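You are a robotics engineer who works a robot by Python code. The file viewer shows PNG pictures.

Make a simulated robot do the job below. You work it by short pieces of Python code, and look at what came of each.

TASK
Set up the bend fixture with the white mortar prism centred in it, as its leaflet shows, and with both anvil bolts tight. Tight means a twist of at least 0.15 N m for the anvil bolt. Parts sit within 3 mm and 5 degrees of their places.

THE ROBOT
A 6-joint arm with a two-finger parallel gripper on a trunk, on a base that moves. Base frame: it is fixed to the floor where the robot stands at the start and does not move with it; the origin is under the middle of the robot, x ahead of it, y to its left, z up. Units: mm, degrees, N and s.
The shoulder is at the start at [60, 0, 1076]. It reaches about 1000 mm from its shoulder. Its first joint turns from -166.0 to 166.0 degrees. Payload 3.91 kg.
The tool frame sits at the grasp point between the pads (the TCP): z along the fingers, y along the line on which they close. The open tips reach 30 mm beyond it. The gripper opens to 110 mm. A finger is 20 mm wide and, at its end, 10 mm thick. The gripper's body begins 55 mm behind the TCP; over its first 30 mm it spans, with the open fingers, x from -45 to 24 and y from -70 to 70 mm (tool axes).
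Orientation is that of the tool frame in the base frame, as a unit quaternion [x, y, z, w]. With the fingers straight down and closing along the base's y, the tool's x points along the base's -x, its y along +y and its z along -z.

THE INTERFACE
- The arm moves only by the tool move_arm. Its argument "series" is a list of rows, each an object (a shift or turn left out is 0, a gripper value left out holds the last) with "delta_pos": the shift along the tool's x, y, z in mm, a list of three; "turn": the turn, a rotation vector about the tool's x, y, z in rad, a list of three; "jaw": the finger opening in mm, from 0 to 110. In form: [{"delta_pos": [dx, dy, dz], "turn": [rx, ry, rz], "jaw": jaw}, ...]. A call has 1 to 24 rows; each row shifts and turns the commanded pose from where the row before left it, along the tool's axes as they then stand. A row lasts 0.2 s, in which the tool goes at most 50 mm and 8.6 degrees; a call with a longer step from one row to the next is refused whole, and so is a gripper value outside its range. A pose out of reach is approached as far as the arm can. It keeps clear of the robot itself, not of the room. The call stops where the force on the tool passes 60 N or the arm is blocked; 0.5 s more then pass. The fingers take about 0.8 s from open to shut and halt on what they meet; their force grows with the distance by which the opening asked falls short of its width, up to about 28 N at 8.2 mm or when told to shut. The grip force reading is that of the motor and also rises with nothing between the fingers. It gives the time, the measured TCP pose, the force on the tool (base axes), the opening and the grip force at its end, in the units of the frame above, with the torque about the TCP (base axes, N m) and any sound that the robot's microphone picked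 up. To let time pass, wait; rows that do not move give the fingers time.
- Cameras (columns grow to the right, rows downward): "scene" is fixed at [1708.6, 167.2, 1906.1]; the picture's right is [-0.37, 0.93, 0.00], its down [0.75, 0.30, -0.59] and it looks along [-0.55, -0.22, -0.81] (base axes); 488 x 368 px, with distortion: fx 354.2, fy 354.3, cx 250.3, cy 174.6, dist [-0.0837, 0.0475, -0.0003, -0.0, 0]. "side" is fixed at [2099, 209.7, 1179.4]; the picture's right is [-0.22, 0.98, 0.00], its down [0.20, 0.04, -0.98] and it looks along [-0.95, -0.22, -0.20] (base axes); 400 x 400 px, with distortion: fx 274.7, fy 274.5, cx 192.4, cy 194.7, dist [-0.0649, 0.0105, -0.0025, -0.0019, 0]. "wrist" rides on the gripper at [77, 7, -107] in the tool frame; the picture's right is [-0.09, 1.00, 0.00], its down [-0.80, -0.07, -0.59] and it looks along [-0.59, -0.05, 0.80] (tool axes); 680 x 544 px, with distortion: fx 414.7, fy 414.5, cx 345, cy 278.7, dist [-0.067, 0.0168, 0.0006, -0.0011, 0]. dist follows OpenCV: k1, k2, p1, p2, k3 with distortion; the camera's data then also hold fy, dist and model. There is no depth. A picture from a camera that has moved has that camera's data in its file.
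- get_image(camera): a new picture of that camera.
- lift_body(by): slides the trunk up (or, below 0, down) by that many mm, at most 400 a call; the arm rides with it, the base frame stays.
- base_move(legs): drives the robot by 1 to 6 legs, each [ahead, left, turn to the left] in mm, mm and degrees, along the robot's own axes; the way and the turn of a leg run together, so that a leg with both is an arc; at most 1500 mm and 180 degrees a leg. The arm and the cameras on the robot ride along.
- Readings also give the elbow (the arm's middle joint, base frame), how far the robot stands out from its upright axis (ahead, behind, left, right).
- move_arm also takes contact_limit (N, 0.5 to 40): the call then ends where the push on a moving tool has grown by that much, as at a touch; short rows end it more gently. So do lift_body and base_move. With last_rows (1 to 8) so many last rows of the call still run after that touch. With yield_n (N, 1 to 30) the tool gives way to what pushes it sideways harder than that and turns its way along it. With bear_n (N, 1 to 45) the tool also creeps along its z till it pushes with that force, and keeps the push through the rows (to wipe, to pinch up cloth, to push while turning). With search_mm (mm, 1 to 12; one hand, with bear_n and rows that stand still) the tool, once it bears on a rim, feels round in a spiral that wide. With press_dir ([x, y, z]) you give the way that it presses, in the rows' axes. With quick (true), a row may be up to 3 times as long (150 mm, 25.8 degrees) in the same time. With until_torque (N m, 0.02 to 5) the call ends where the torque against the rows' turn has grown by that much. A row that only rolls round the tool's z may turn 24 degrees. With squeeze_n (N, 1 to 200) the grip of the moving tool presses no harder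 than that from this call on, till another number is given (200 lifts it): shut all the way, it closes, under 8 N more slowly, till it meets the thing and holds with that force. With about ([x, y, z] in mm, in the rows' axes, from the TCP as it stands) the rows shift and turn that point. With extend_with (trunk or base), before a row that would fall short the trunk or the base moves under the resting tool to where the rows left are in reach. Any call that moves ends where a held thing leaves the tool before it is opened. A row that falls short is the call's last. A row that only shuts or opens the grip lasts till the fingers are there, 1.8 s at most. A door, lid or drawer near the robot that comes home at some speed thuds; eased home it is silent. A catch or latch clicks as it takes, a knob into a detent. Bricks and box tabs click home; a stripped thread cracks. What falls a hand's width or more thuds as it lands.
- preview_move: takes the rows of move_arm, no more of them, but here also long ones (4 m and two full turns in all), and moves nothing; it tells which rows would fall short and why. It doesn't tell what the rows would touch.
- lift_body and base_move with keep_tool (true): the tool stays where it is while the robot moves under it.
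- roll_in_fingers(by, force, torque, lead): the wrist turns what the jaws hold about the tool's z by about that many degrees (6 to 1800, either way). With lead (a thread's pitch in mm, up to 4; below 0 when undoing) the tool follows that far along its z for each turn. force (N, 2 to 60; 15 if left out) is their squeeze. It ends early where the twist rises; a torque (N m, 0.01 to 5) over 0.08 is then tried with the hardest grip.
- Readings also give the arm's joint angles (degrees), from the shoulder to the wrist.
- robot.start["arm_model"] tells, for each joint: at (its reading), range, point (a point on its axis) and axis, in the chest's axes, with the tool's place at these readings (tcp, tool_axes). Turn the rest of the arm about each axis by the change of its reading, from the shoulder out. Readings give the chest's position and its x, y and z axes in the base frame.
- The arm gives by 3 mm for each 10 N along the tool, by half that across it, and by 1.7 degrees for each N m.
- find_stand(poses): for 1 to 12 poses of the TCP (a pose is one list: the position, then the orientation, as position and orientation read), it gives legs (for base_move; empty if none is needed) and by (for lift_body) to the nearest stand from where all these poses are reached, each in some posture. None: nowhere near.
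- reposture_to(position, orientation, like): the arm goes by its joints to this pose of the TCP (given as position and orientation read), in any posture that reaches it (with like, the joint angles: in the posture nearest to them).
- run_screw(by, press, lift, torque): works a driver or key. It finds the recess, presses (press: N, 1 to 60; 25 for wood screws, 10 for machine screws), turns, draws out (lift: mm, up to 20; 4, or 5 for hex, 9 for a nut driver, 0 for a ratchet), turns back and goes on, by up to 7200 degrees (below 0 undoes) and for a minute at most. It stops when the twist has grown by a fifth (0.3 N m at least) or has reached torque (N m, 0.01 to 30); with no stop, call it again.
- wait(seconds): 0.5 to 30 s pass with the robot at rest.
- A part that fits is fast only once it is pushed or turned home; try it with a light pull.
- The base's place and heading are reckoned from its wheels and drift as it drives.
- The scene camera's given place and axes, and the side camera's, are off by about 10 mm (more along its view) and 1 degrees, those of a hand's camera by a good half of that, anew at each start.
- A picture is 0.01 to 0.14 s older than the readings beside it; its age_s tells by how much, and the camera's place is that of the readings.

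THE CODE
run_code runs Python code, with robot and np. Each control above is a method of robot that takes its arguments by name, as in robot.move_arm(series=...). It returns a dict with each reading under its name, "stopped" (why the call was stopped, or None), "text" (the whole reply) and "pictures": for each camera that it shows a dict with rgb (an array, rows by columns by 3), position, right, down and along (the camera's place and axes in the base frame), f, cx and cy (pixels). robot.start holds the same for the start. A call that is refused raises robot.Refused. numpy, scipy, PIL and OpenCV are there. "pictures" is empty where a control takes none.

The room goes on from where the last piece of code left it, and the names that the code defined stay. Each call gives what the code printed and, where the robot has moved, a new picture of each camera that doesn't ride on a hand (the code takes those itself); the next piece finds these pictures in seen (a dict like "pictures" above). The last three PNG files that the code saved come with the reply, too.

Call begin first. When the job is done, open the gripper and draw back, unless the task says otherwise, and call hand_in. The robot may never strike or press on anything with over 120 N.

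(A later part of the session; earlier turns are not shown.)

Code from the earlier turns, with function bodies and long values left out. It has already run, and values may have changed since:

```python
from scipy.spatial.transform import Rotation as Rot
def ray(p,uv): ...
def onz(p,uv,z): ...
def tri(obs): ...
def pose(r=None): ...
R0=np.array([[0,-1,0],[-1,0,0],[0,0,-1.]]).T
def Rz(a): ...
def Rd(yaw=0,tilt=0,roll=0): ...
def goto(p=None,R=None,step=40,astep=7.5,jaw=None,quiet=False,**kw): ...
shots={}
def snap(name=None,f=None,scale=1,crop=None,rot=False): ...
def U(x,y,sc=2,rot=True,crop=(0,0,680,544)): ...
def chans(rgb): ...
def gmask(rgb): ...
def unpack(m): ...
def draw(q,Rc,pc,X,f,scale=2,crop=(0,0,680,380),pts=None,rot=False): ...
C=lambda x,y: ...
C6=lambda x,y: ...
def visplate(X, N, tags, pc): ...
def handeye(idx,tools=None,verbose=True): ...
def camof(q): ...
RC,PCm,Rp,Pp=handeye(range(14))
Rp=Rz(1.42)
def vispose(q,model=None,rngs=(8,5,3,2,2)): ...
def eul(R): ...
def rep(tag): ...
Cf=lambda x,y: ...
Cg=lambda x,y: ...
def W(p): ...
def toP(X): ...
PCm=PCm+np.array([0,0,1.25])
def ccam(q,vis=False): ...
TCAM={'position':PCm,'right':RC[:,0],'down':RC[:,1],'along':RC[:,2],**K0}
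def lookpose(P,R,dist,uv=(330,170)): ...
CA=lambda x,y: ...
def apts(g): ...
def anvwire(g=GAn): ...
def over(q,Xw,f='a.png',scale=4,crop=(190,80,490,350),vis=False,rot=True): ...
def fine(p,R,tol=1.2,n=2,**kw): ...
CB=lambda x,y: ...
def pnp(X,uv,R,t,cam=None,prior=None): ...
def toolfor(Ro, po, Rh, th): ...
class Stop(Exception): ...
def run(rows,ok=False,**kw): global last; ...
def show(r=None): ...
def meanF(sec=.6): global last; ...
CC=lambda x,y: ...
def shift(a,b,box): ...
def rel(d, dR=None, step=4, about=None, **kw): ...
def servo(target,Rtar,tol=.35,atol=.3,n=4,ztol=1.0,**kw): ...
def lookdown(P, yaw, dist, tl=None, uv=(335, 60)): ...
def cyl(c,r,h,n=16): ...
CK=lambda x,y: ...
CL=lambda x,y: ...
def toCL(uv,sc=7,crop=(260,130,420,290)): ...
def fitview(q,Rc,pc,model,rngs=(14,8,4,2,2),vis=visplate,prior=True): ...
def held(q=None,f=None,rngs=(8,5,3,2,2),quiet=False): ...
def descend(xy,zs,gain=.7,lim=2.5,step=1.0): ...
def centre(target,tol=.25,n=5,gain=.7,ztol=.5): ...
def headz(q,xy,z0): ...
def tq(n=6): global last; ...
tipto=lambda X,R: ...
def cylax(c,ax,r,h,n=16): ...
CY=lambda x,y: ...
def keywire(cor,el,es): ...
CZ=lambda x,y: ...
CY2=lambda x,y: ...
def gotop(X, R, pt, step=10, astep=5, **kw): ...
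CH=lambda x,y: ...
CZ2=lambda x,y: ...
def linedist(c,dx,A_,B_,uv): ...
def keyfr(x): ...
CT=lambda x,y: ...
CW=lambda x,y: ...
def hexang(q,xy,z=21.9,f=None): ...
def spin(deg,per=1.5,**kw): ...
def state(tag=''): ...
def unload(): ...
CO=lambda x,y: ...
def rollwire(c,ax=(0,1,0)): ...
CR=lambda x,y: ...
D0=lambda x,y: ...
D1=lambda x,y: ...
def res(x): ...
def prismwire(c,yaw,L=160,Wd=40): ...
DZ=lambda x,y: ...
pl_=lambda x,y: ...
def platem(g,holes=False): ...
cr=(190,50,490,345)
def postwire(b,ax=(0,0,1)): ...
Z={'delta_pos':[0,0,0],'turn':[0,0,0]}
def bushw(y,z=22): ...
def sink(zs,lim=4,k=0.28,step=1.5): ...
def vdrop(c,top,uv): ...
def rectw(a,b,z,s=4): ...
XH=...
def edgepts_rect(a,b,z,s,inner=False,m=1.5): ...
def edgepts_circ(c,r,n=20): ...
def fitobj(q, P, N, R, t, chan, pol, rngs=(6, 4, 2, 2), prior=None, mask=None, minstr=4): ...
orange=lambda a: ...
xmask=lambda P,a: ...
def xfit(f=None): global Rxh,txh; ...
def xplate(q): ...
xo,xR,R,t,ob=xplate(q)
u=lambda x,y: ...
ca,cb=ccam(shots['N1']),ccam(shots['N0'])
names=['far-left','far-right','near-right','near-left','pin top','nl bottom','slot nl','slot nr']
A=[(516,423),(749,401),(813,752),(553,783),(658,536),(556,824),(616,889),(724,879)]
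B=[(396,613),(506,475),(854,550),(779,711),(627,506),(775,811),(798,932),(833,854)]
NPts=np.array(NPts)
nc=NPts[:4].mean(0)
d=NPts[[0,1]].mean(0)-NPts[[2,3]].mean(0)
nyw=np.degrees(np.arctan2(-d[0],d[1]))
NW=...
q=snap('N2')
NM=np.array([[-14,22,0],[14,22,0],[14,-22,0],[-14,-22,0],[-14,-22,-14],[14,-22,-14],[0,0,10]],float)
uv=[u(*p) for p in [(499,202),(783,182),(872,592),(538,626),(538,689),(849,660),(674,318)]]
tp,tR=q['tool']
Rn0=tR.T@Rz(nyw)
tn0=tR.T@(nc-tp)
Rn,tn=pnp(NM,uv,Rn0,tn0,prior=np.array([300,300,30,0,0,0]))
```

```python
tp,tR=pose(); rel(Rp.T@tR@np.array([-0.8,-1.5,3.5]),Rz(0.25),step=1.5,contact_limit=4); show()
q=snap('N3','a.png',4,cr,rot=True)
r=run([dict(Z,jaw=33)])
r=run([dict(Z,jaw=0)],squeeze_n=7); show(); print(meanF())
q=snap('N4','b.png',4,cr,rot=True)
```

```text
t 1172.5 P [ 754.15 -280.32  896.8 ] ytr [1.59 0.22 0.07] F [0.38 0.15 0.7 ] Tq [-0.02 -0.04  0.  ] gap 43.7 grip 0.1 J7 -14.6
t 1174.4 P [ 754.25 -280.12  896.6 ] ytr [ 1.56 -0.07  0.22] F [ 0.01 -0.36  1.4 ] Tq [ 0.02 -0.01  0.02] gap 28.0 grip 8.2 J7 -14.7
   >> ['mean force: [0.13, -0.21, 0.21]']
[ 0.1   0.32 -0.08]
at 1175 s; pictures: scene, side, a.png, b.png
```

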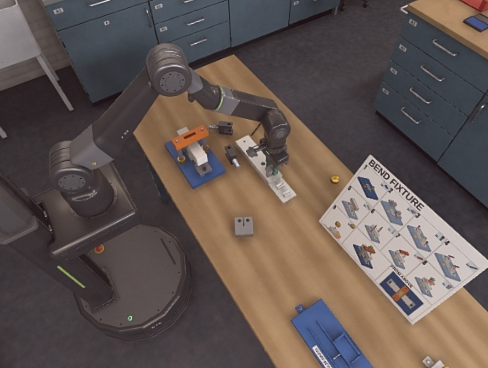

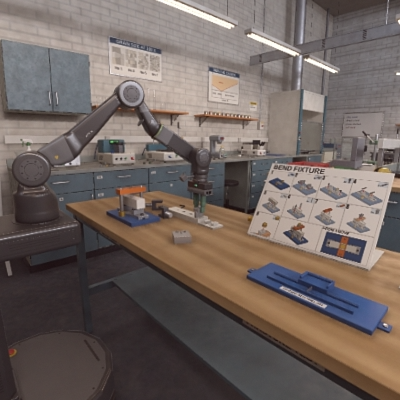

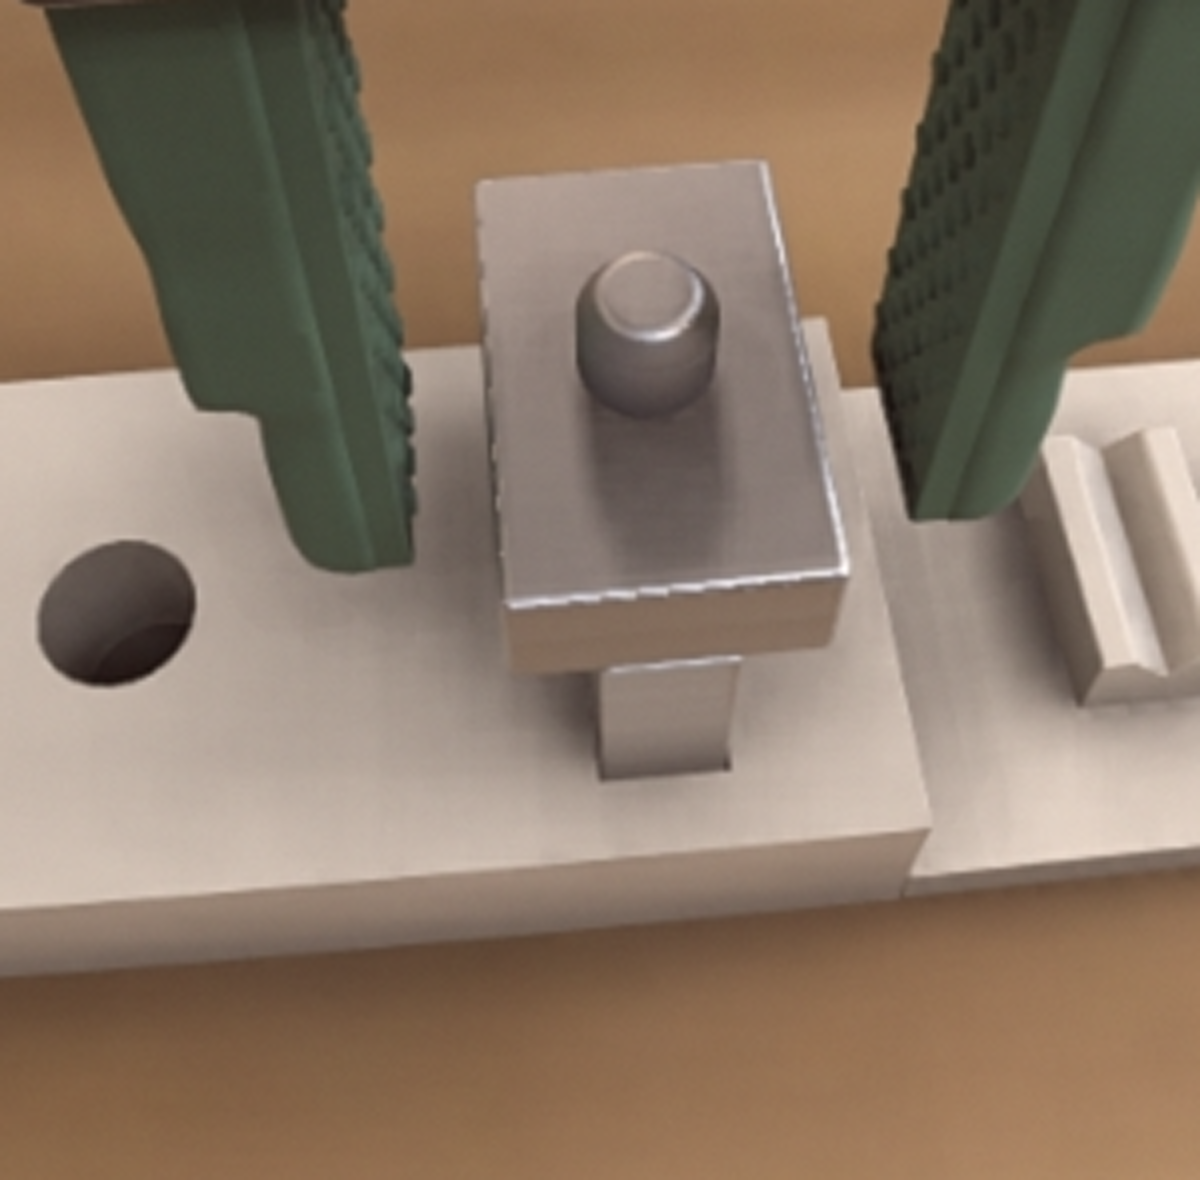

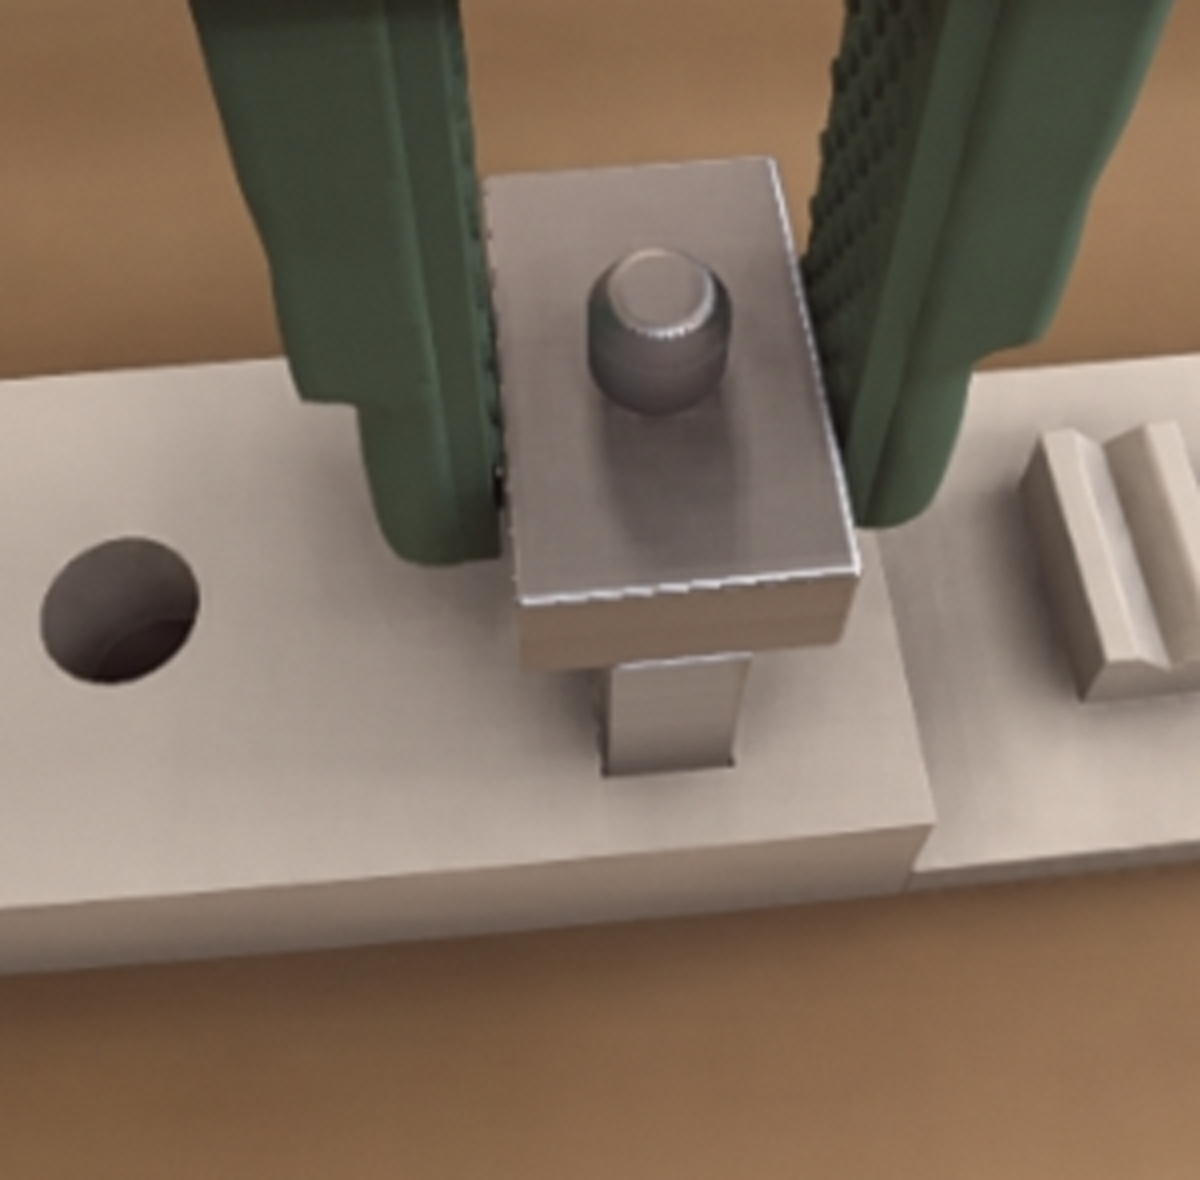

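```python
r=run([dict(Z,jaw=0),Z,Z],squeeze_n=200); show(); print(meanF())
q=snap('N5'); pg,Rg=pose()
r=rel([0,0,7],step=1.5,contact_limit=10); show(); print(meanF())
r=rel([0,0,20],step=2,contact_limit=8); show(); print(meanF())
q=snap('N6','a.png',4,cr,rot=True)
r=rel([0,0,30],step=5); r=rel([0,35,0],step=8); show()
q=snap('N7','b.png',4,cr,rot=True)
```

```text
t 1175.7 P [ 754.25 -280.12  896.6 ] ytr [ 1.56 -0.07  0.22] F [-0.05 -0.78 -0.2 ] Tq [ 0.02  0.01 -0.03] gap 28.0 grip 27.4 J7 -14.7
   >> ['mean force: [0.05, -0.32, -0.11]']
[-0.13 -0.49  0.18]
t 1177.8 P [ 754.53 -278.8   903.7 ] ytr [ 1.56 -0.21  0.29] F [ 0.09  0.56 -2.1 ] Tq [0.01 0.02 0.02] gap 28.0 grip 26.9 J7 -14.7
[ 0.08 -0.72 -3.02]
t 1180.7 P [ 754.11 -280.1   923.2 ] ytr [1.59 0.11 0.03] F [ 0.85 -0.49 -3.7 ] Tq [ 0.    0.01 -0.01] gap 28.0 grip 27.5 J7 -14.5
[ 0.09  0.14 -3.57]
t 1184.4 P [ 753.55 -242.98  953.8 ] ytr [1.59 0.11 0.03] F [-0.82  0.27 -3.3 ] Tq [ 0.04 -0.03 -0.01] gap 28.0 grip 27.8 J7 -13.7
at 1184 s; pictures: scene, side, a.png, b.png
```

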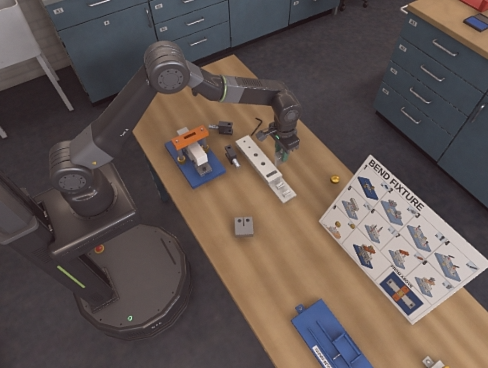

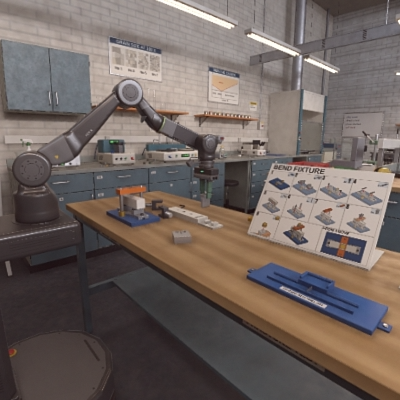

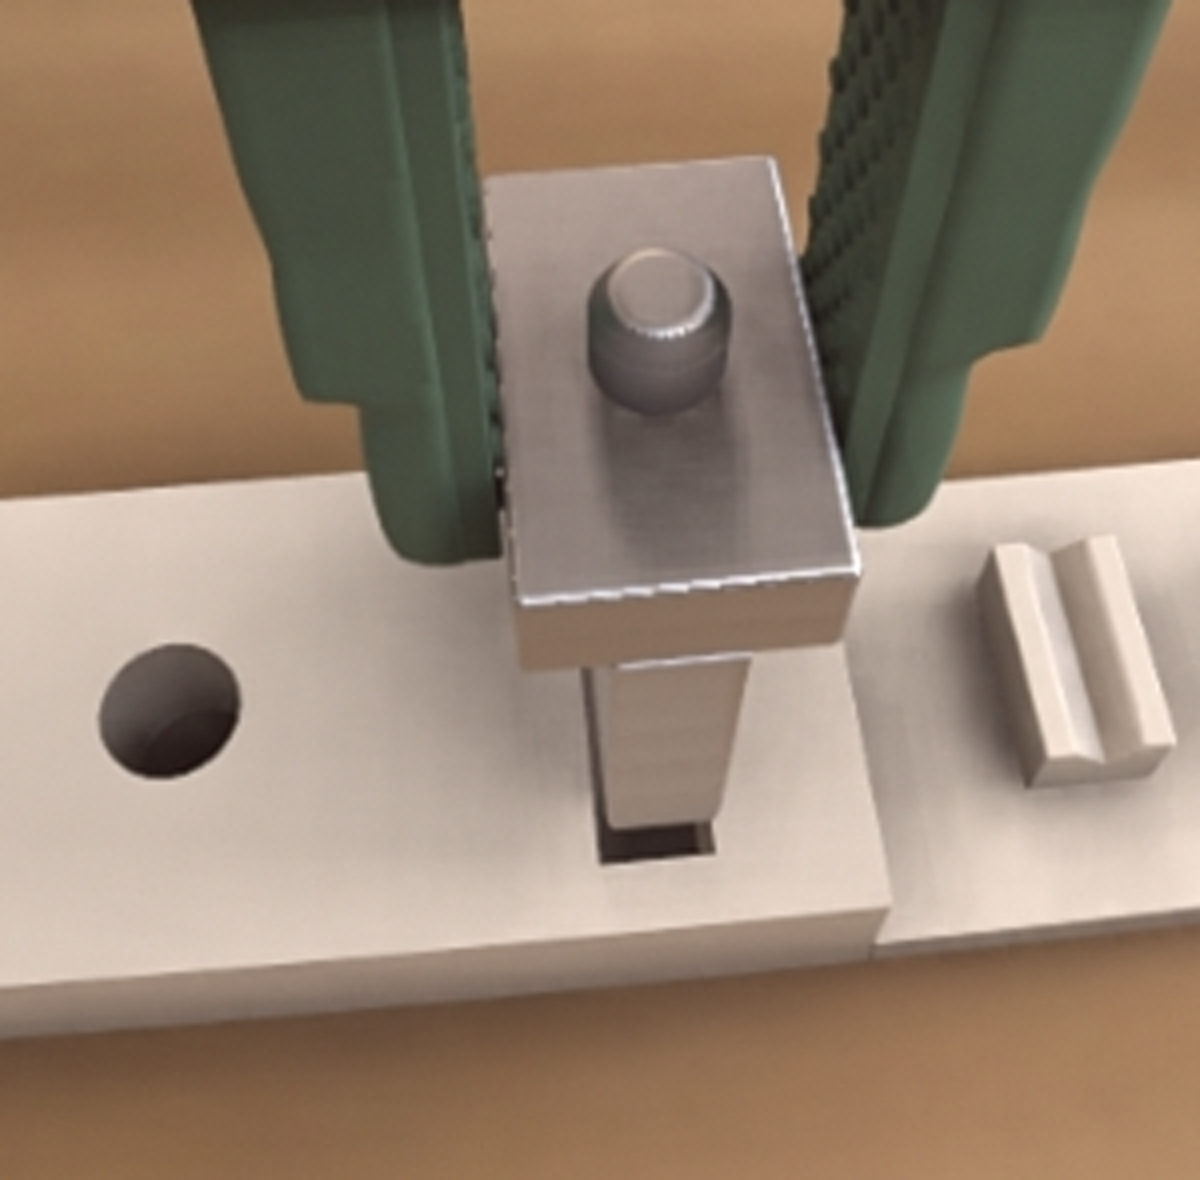

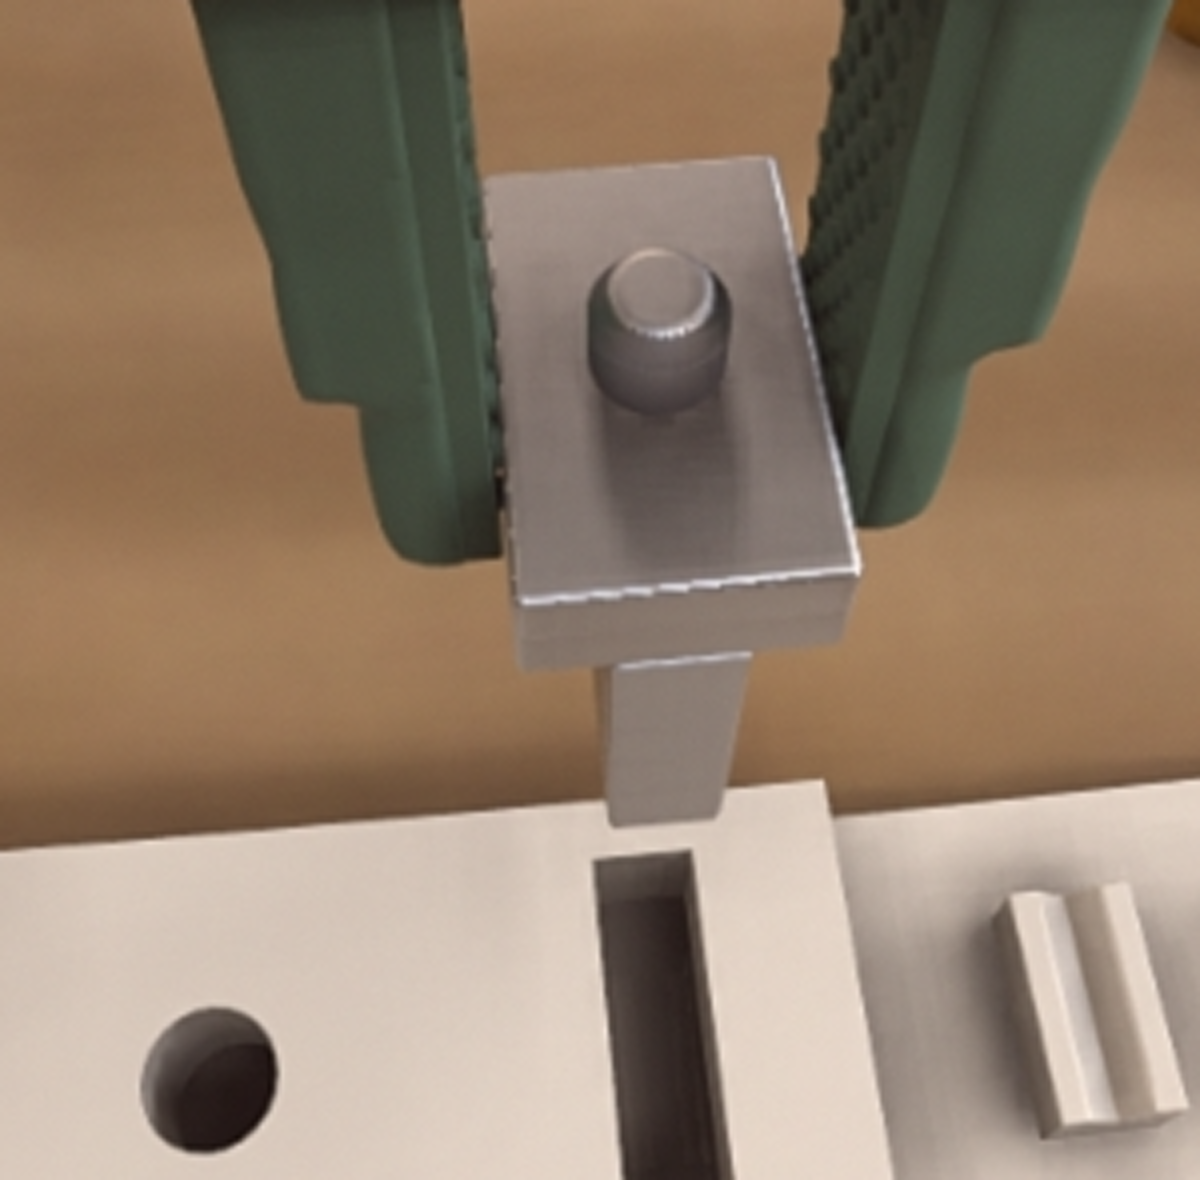

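```python
NM=np.array([[-13.85,21.85,-.1],[13.85,21.85,-.1],[13.85,-21.85,-.1],[-13.85,-21.85,-.1],[-13.85,-21.85,-13.9],[13.85,-21.85,-13.9],[0,0,10]],float)
uv=[u(*p) for p in [(484,177),(773,156),(862,574),(519,605),(520,670),(841,642),(660,292)]]
Rn0=Rg.T@Rz(1.56); print(Rg.T@(nc-pg))
Rn,tn=pnp(NM,uv,Rn0,np.array([0,0,14.]),prior=np.array([600,300,100,0,0,0])); print(np.degrees(Rot.from_matrix(Rn@R0).as_rotvec()))
def onface(uv,y=-22):
    o,d=ray(TCAM,uv); o=Rn.T@(o-tn); d=Rn.T@d; return o+d*(y-o[1])/d[1]
print(onface(u(608,828)),onface(u(720,820)),onface(u(617,667)),onface(u(752,655)))
print('slot edge in N5',onface(u(602,777),-22.4),onface(u(735,767),-22.4))
draw(q,RC,PCm,NW@Rn.T+tn,'a.png',4,cr,rot=True)
```

```text
[ 0.2   1.84 13.02]
pnp rot [-0.08 -0.18  0.06] t [-1.03 -0.37 14.53] rms px 0.3502862667010797
[ 0.14 -0.25  0.05]
[ -6.43 -22.   -59.09] [  5.89 -22.   -60.07] [ -5.73 -22.   -14.38] [  6.06 -22.   -14.5 ]
slot edge in N5 [ -7.1  -22.4  -41.18] [  6.3  -22.4  -41.98]
at 1184 s; pictures: a.png
```

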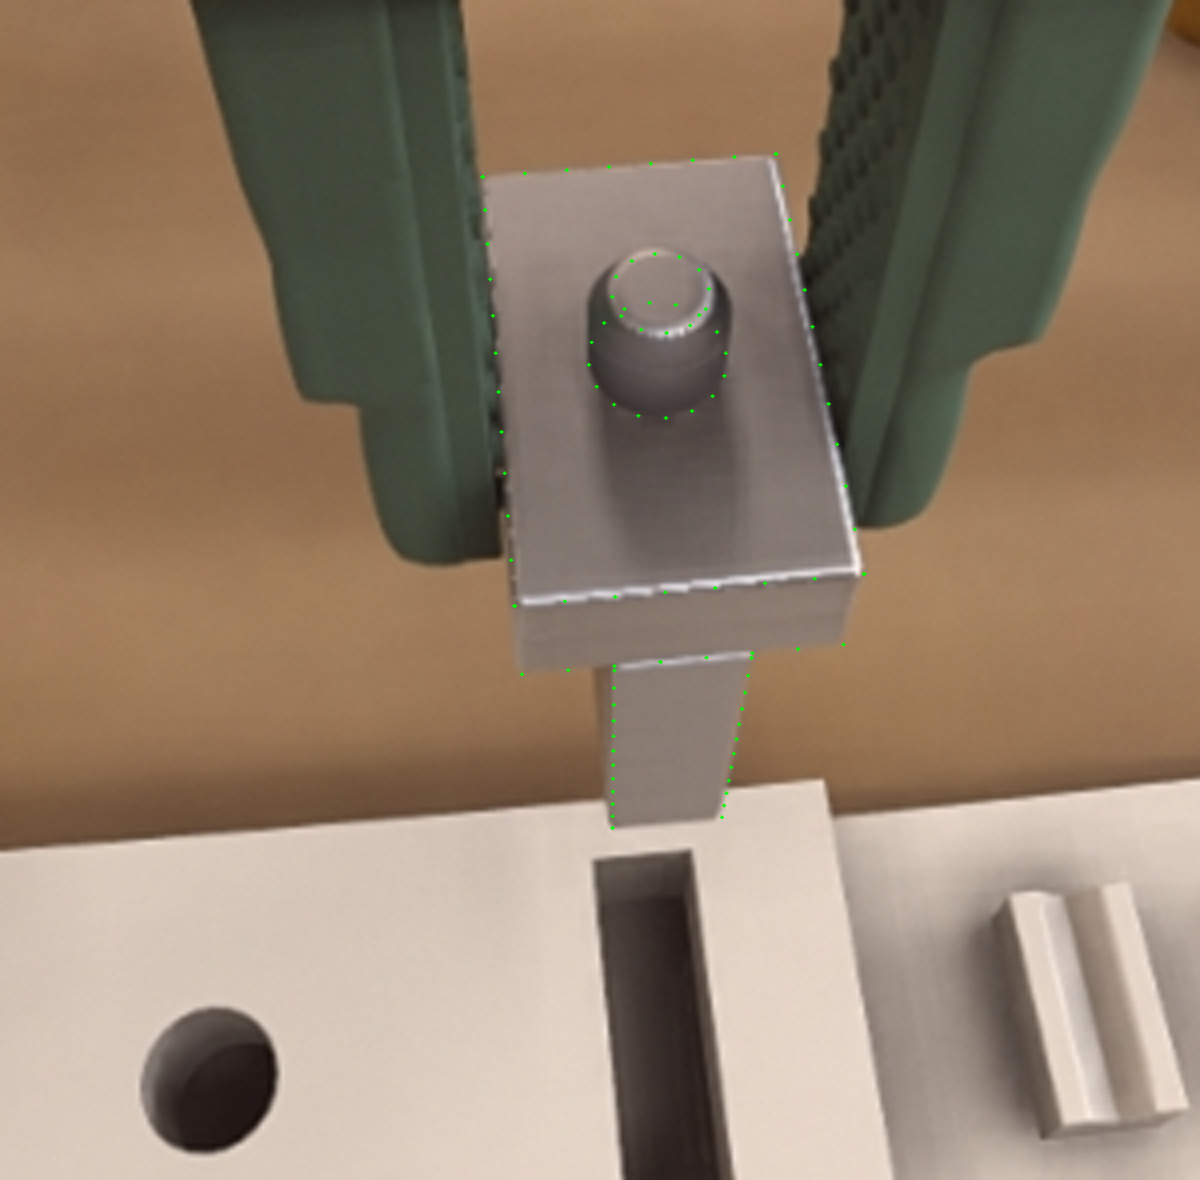

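```python
tn=np.array([-0.75,-0.3,14.1]); Rn=Rot.from_rotvec(np.radians([0.1,-0.15,0.05])).as_matrix()@R0.T
Rh=Rn.copy(); th=tn+Rn@[0,0,-63]; print(th)
tp,tR=toolfor(np.eye(3),[xo[0],xo[1],138],Rh,th); print(tp,eul(tR))
goto([753,-245,975],tR,step=8); goto([700,-482,975],tR,step=15); goto([690,-482,tp[2]],tR,step=10); goto(tp,tR,step=12)
q,po,Ro=held(f='b.png'); print(np.degrees(Rot.from_matrix(Ro).as_rotvec()))
xmask2=lambda P,a:(np.abs(P[:,0])>19)&(P[:,1]<-15)|(P[:,1]<-62)
over(q,np.array([W(p) for p in XH+xo]),'a.png',4,cr,vis=True)
```

```text
[-0.91 -0.41 77.1 ]
[ 529.11 -486.77 1055.96] [ 1.47 -0.15  0.1 ]
t 1185.4 P [ 753.41 -246.54  975.1 ] ytr [ 1.59 -0.46  0.34] F [-0.09 -0.56 -3.6 ] Tq [-0.02  0.05 -0.01] gap 28.0 grip 27.8 J7 -13.9
t 1189.2 P [ 697.85 -482.62  974.8 ] ytr [ 1.59 -0.03  0.11] F [ 0.34 -0.13 -3.4 ] Tq [-0.02 -0.02 -0.01] gap 28.0 grip 27.6 J7 -13.3
t 1191.3 P [ 689.07 -481.57 1055.6 ] ytr [0.97 0.07 0.14] F [-0.36 -0.01 -3.3 ] Tq [-0.04  0.01 -0.02] gap 28.0 grip 27.5 J7 -11.6
t 1195.3 P [ 532.48 -487.61 1055.  ] ytr [ 1.56 -0.14  0.08] F [ 0.68 -0.25 -4.4 ] Tq [0.01 0.02 0.01] gap 28.0 grip 27.5 J7 10.9
  held at [  4.06  -0.56 136.9 ] tool [ 0.12 -0.12  0.06] n 72 res 0.06 F [ 0.68 -0.25 -4.4 ]
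[ 0.03 -0.04  0.07]
at 1195 s; pictures: scene, side, b.png, a.png
```

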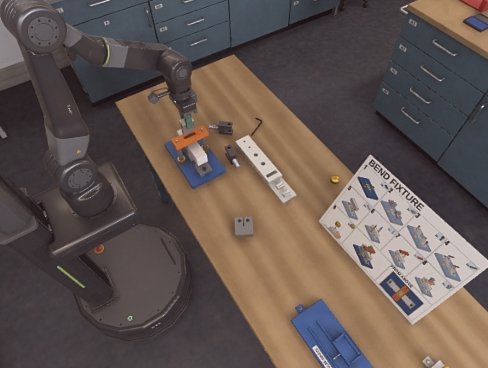

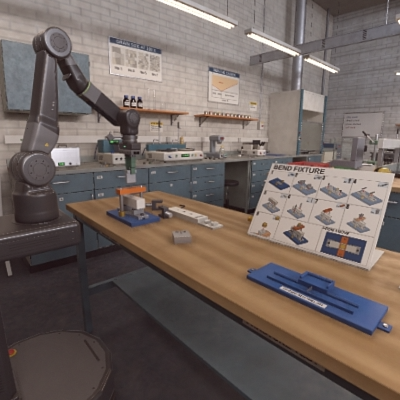

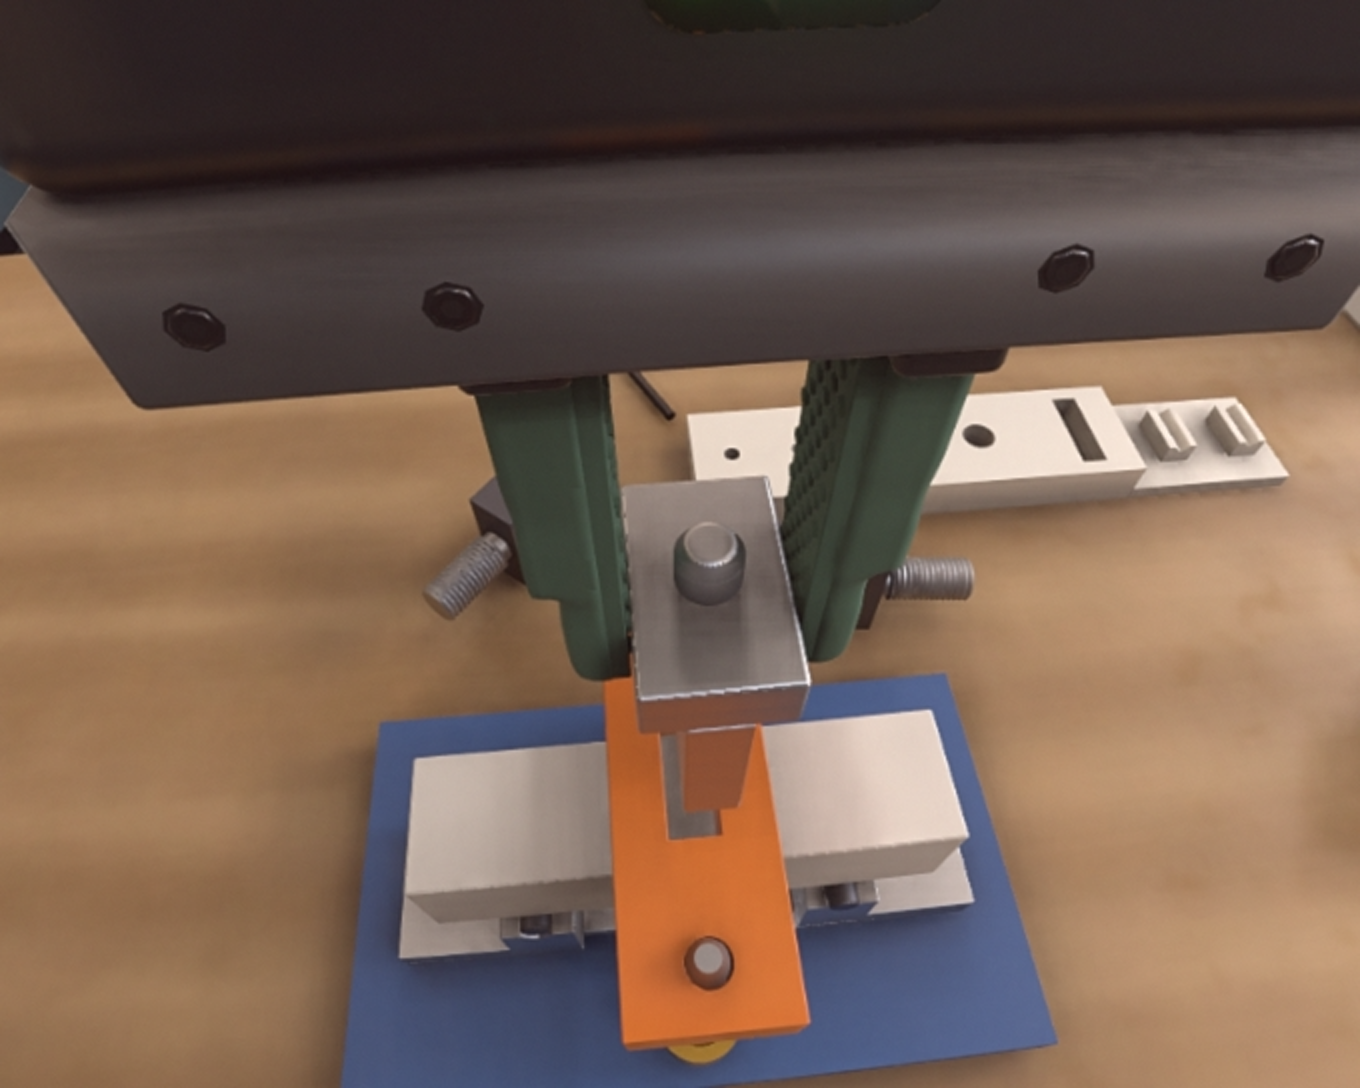

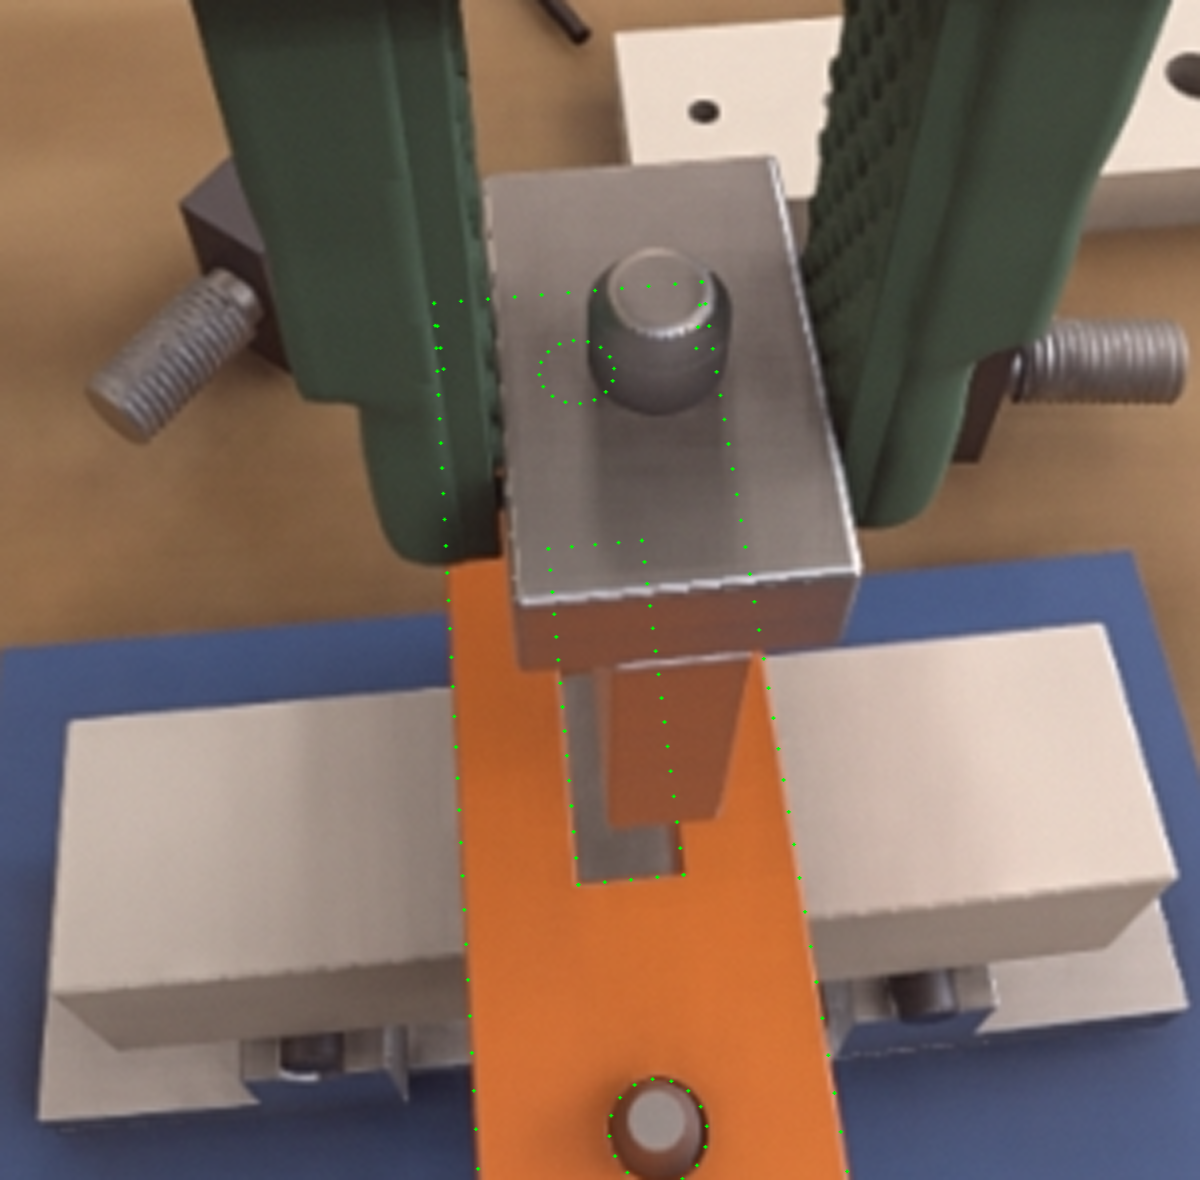

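```python
q,po,Ro=centre([xo[0],xo[1],130],tol=.5,ztol=2,n=2)
q,po,Ro=descend(xo[:2],[125,122],lim=3,step=1)
q,po,Ro=centre([xo[0],xo[1],121.7],tol=.25,ztol=.9,n=6)
print(np.degrees(Rot.from_matrix(Ro).as_rotvec()))
over(q,np.array([W(p) for p in XH+xo]),'a.png',8,(260,90,390,200),vis=True)
```

```text
held at [  4.01  -0.57 136.91] tool [ 0.12 -0.12  0.05] n 72 res 0.05 F [ 0.68 -0.25 -4.4 ]
  held at [ -0.5    0.2  130.67] tool [ 0.14 -0.13  0.06] n 83 res 0.08 F [-0.48  0.15 -4.1 ]
  held at [ -0.39   0.53 129.56] tool [ 0.12 -0.14  0.07] n 82 res 0.07 F [ 0.73  0.53 -3.  ]
  held at [ -0.31   0.55 129.58] tool [ 0.13 -0.15  0.09] n 82 res 0.07 F [ 0.73  0.53 -3.  ]
  held at [ -0.08   0.09 124.37] tool [ 0.11 -0.04 -0.02] n 72 res 0.06 F [-0.89  0.72 -2.7 ]
F [ 0.15  0.03 -3.23]
  held at [  0.27   0.31 122.26] tool [ 0.13 -0.11  0.06] n 72 res 0.07 F [ 0.3   0.09 -2.  ]
  held at [  0.25   0.32 122.26] tool [ 0.13 -0.11  0.05] n 72 res 0.07 F [ 0.3   0.09 -2.  ]
  held at [  0.71   0.41 121.92] tool [ 0.15 -0.1   0.05] n 71 res 0.06 F [-0.07 -0.42 -3.  ]
[ 0.05 -0.05  0.1 ]
at 1201 s; pictures: scene, side, a.png
```

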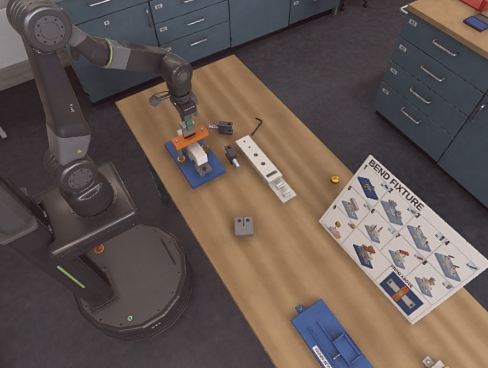

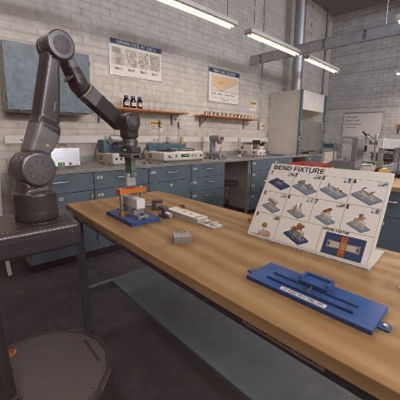

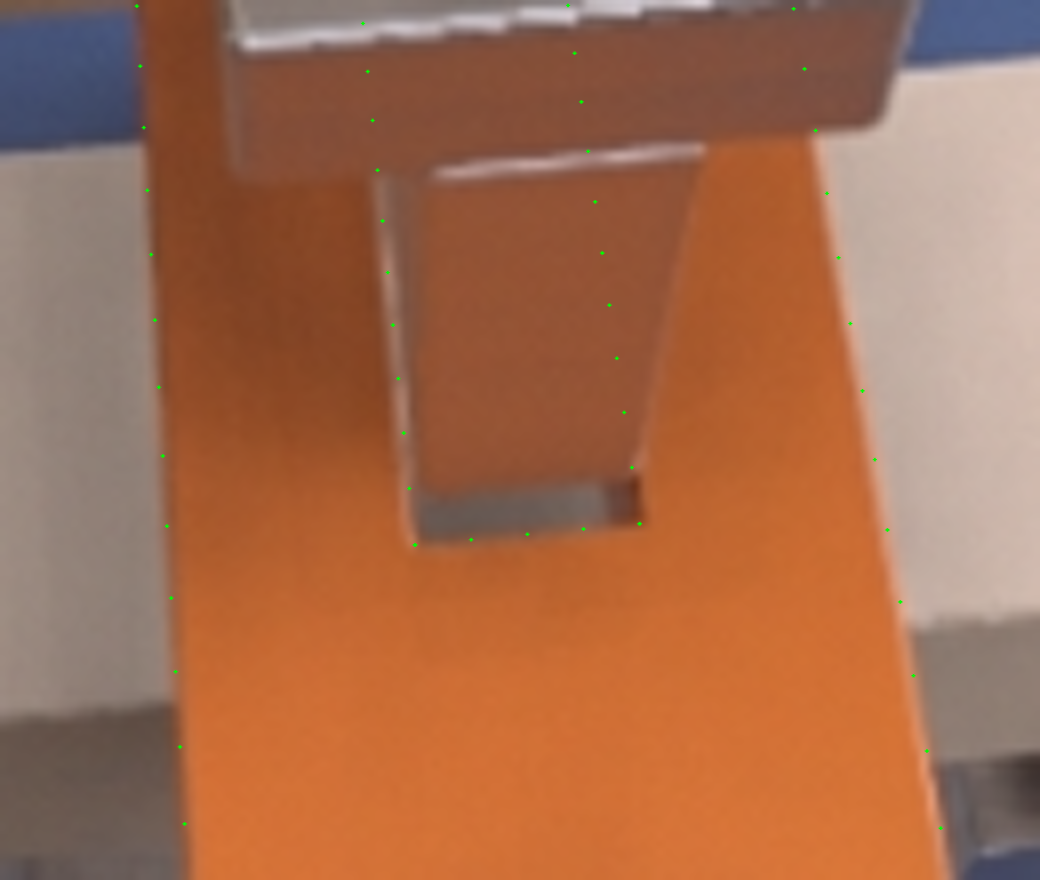

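```python
q,po,Ro=descend([xo[0],xo[1]-.1],[119,116.5,114,111],lim=2.5,step=.8)
over(q,np.array([W(p) for p in XH+xo]),'a.png',8,(260,90,390,200),vis=True); show()
```

```text
held at [  0.7    0.4  121.91] tool [ 0.14 -0.1   0.04] n 70 res 0.06 F [-0.07 -0.42 -3.  ]
  held at [  1.3   -0.37 118.63] tool [ 0.14 -0.1   0.03] n 73 res 0.07 F [-0.05  0.58 -4.3 ]
  held at [  0.08  -0.38 117.34] tool [ 0.15 -0.12  0.07] n 71 res 0.06 F [ 0.61 -0.67 -2.7 ]
  held at [  0.41   0.07 114.42] tool [ 0.12 -0.    0.04] n 74 res 0.05 F [-0.27  0.54 -2.9 ]
F [-0.   -0.05 -3.73]
  held at [  1.04   1.19 110.56] tool [ 0.14 -0.09  0.05] n 71 res 0.08 F [-0.08 -0.06 -4.  ]
t 1206.1 P [ 529.5 -485.2 1029.8] ytr [ 1.56 -0.14  0.08] F [-0.08 -0.06 -4.  ] Tq [-0.02 -0.   -0.01] gap 28.0 grip 27.7 J7 11.3
   >> ['mean force: [0.04, -0.03, -3.73]']
at 1206 s; pictures: scene, side, a.png
```

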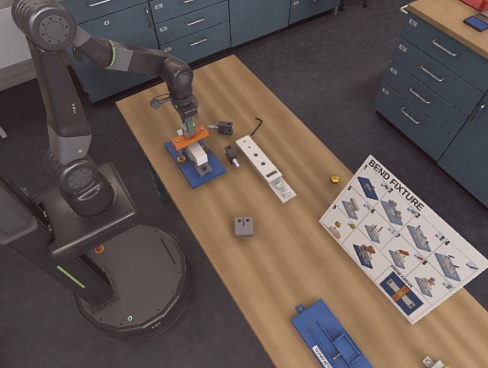

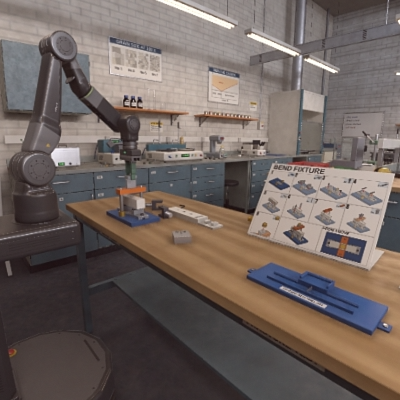

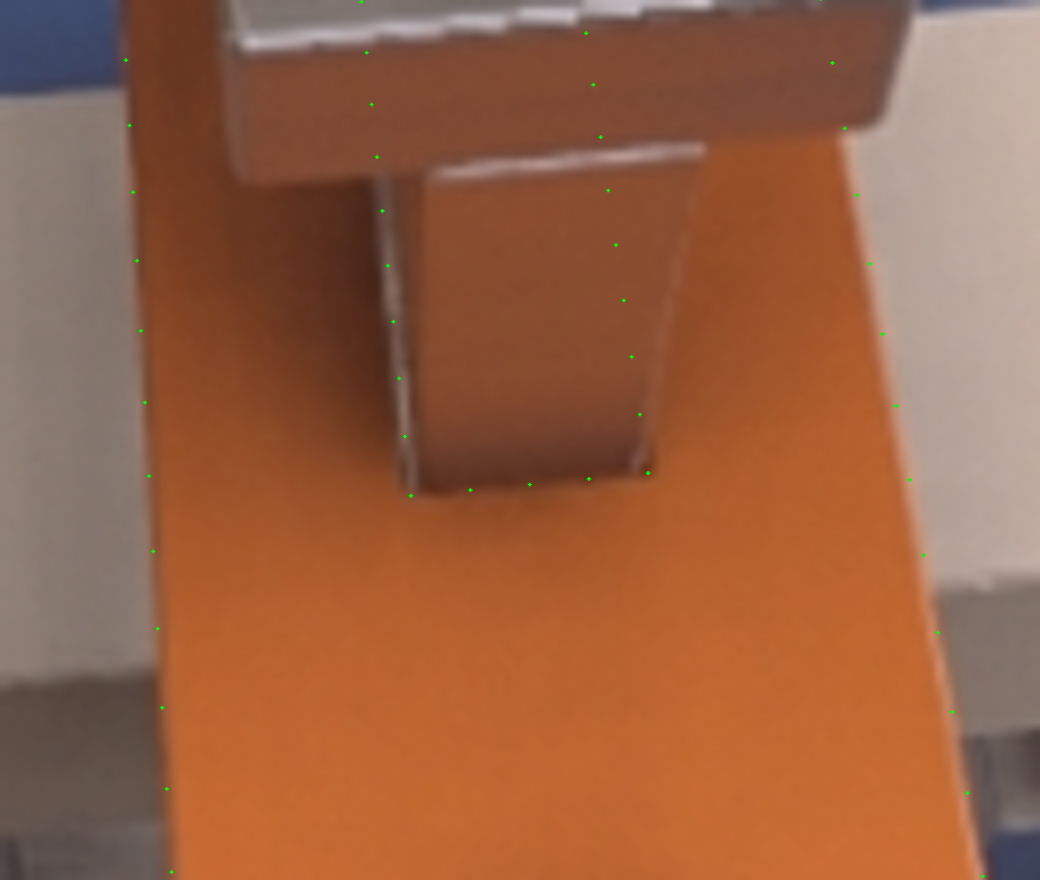

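```python
q,po,Ro=descend([0.3,0.2],[104,97,90,85,82.5,77],lim=3,step=1)
over(q,np.array([W(p) for p in XH+xo]),'a.png',3,(150,0,530,380),vis=True); show()
```

```text
held at [  1.06   1.23 110.58] tool [ 0.14 -0.12  0.06] n 72 res 0.08 F [-0.08 -0.06 -4.  ]
  held at [  0.25   0.71 104.28] tool [ 0.13 -0.04 -0.02] n 63 res 0.07 F [-0.01 -0.5  -3.4 ]
  held at [-0.06  0.14 97.09] tool [ 0.16 -0.01 -0.03] n 62 res 0.06 F [ 0.17  1.98 -3.1 ]
  held at [ 0.72 -0.01 89.87] tool [ 0.16 -0.07  0.03] n 62 res 0.09 F [-0.79  0.41 -2.7 ]
  held at [-0.23 -0.01 84.38] tool [ 0.12  0.02 -0.06] n 63 res 0.06 F [ 0.92  1.28 -2.7 ]
  held at [ 0.6   0.4  82.88] tool [ 0.05 -0.   -0.01] n 65 res 0.09 F [ 0.31  0.59 -3.3 ]
F [ 0.04  1.05 -1.91]
  held at [ 0.25  0.38 77.39] tool [ 0.16 -0.04  0.06] n 63 res 0.11 F [-0.14  0.88 -0.5 ]
t 1215.9 P [ 529.49 -487.06  996.3 ] ytr [1.56 0.   0.  ] F [-0.14  0.88 -0.5 ] Tq [0.   0.01 0.  ] gap 28.0 grip 27.6 J7 11.5
   >> ['mean force: [-0.83, 0.65, -1.91]']
at 1216 s; pictures: scene, side, a.png
```

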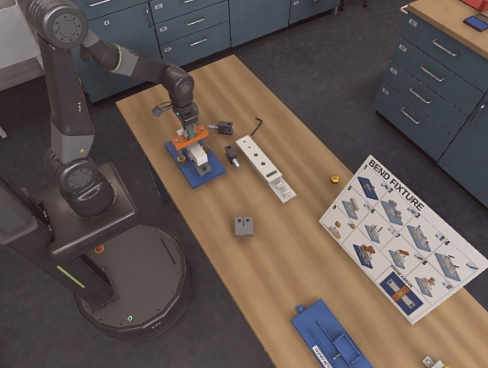

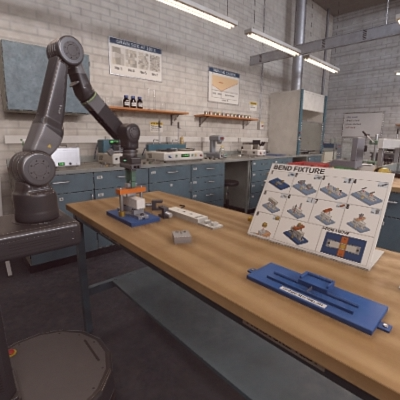

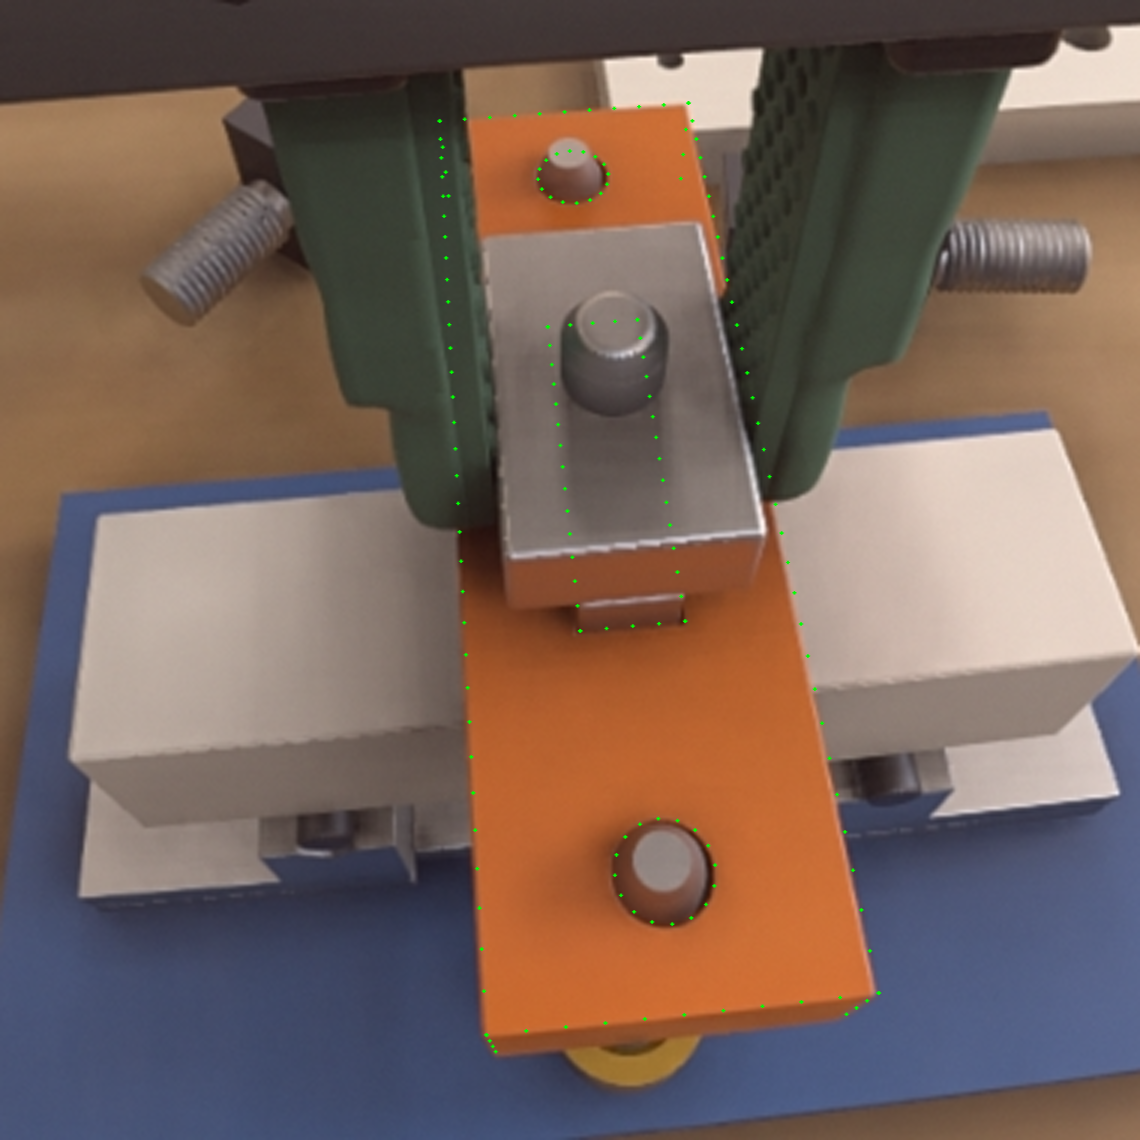

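```python
r=rel([0,0,-1.2],step=.6,contact_limit=5,ok=True); print(r['stopped']); print(meanF()); held()
r=rel([0,0,-1.2],step=.6,contact_limit=4,ok=True); print(r['stopped']); print(meanF()); q,po,Ro=held()
```

```text
stopped in row 3: the force on the tool changed by as much as was asked; the commanded pose now lies on the row's line, as far along as the tool got
[ 0.83  0.75 -1.06]
  held at [ 0.01  0.21 77.43] tool [ 0.19 -0.05  0.09] n 64 res 0.11 F [ 0.2   2.62 -1.1 ]
stopped in row 3: the force on the tool changed by as much as was asked; the commanded pose now lies on the row's line, as far along as the tool got
[-0.15  0.52 -1.17]
  held at [ 0.28  0.48 77.4 ] tool [ 0.16 -0.16  0.02] n 64 res 0.09 F [ 0.58  0.05 -1.7 ]
at 1220 s; pictures: scene, side
```

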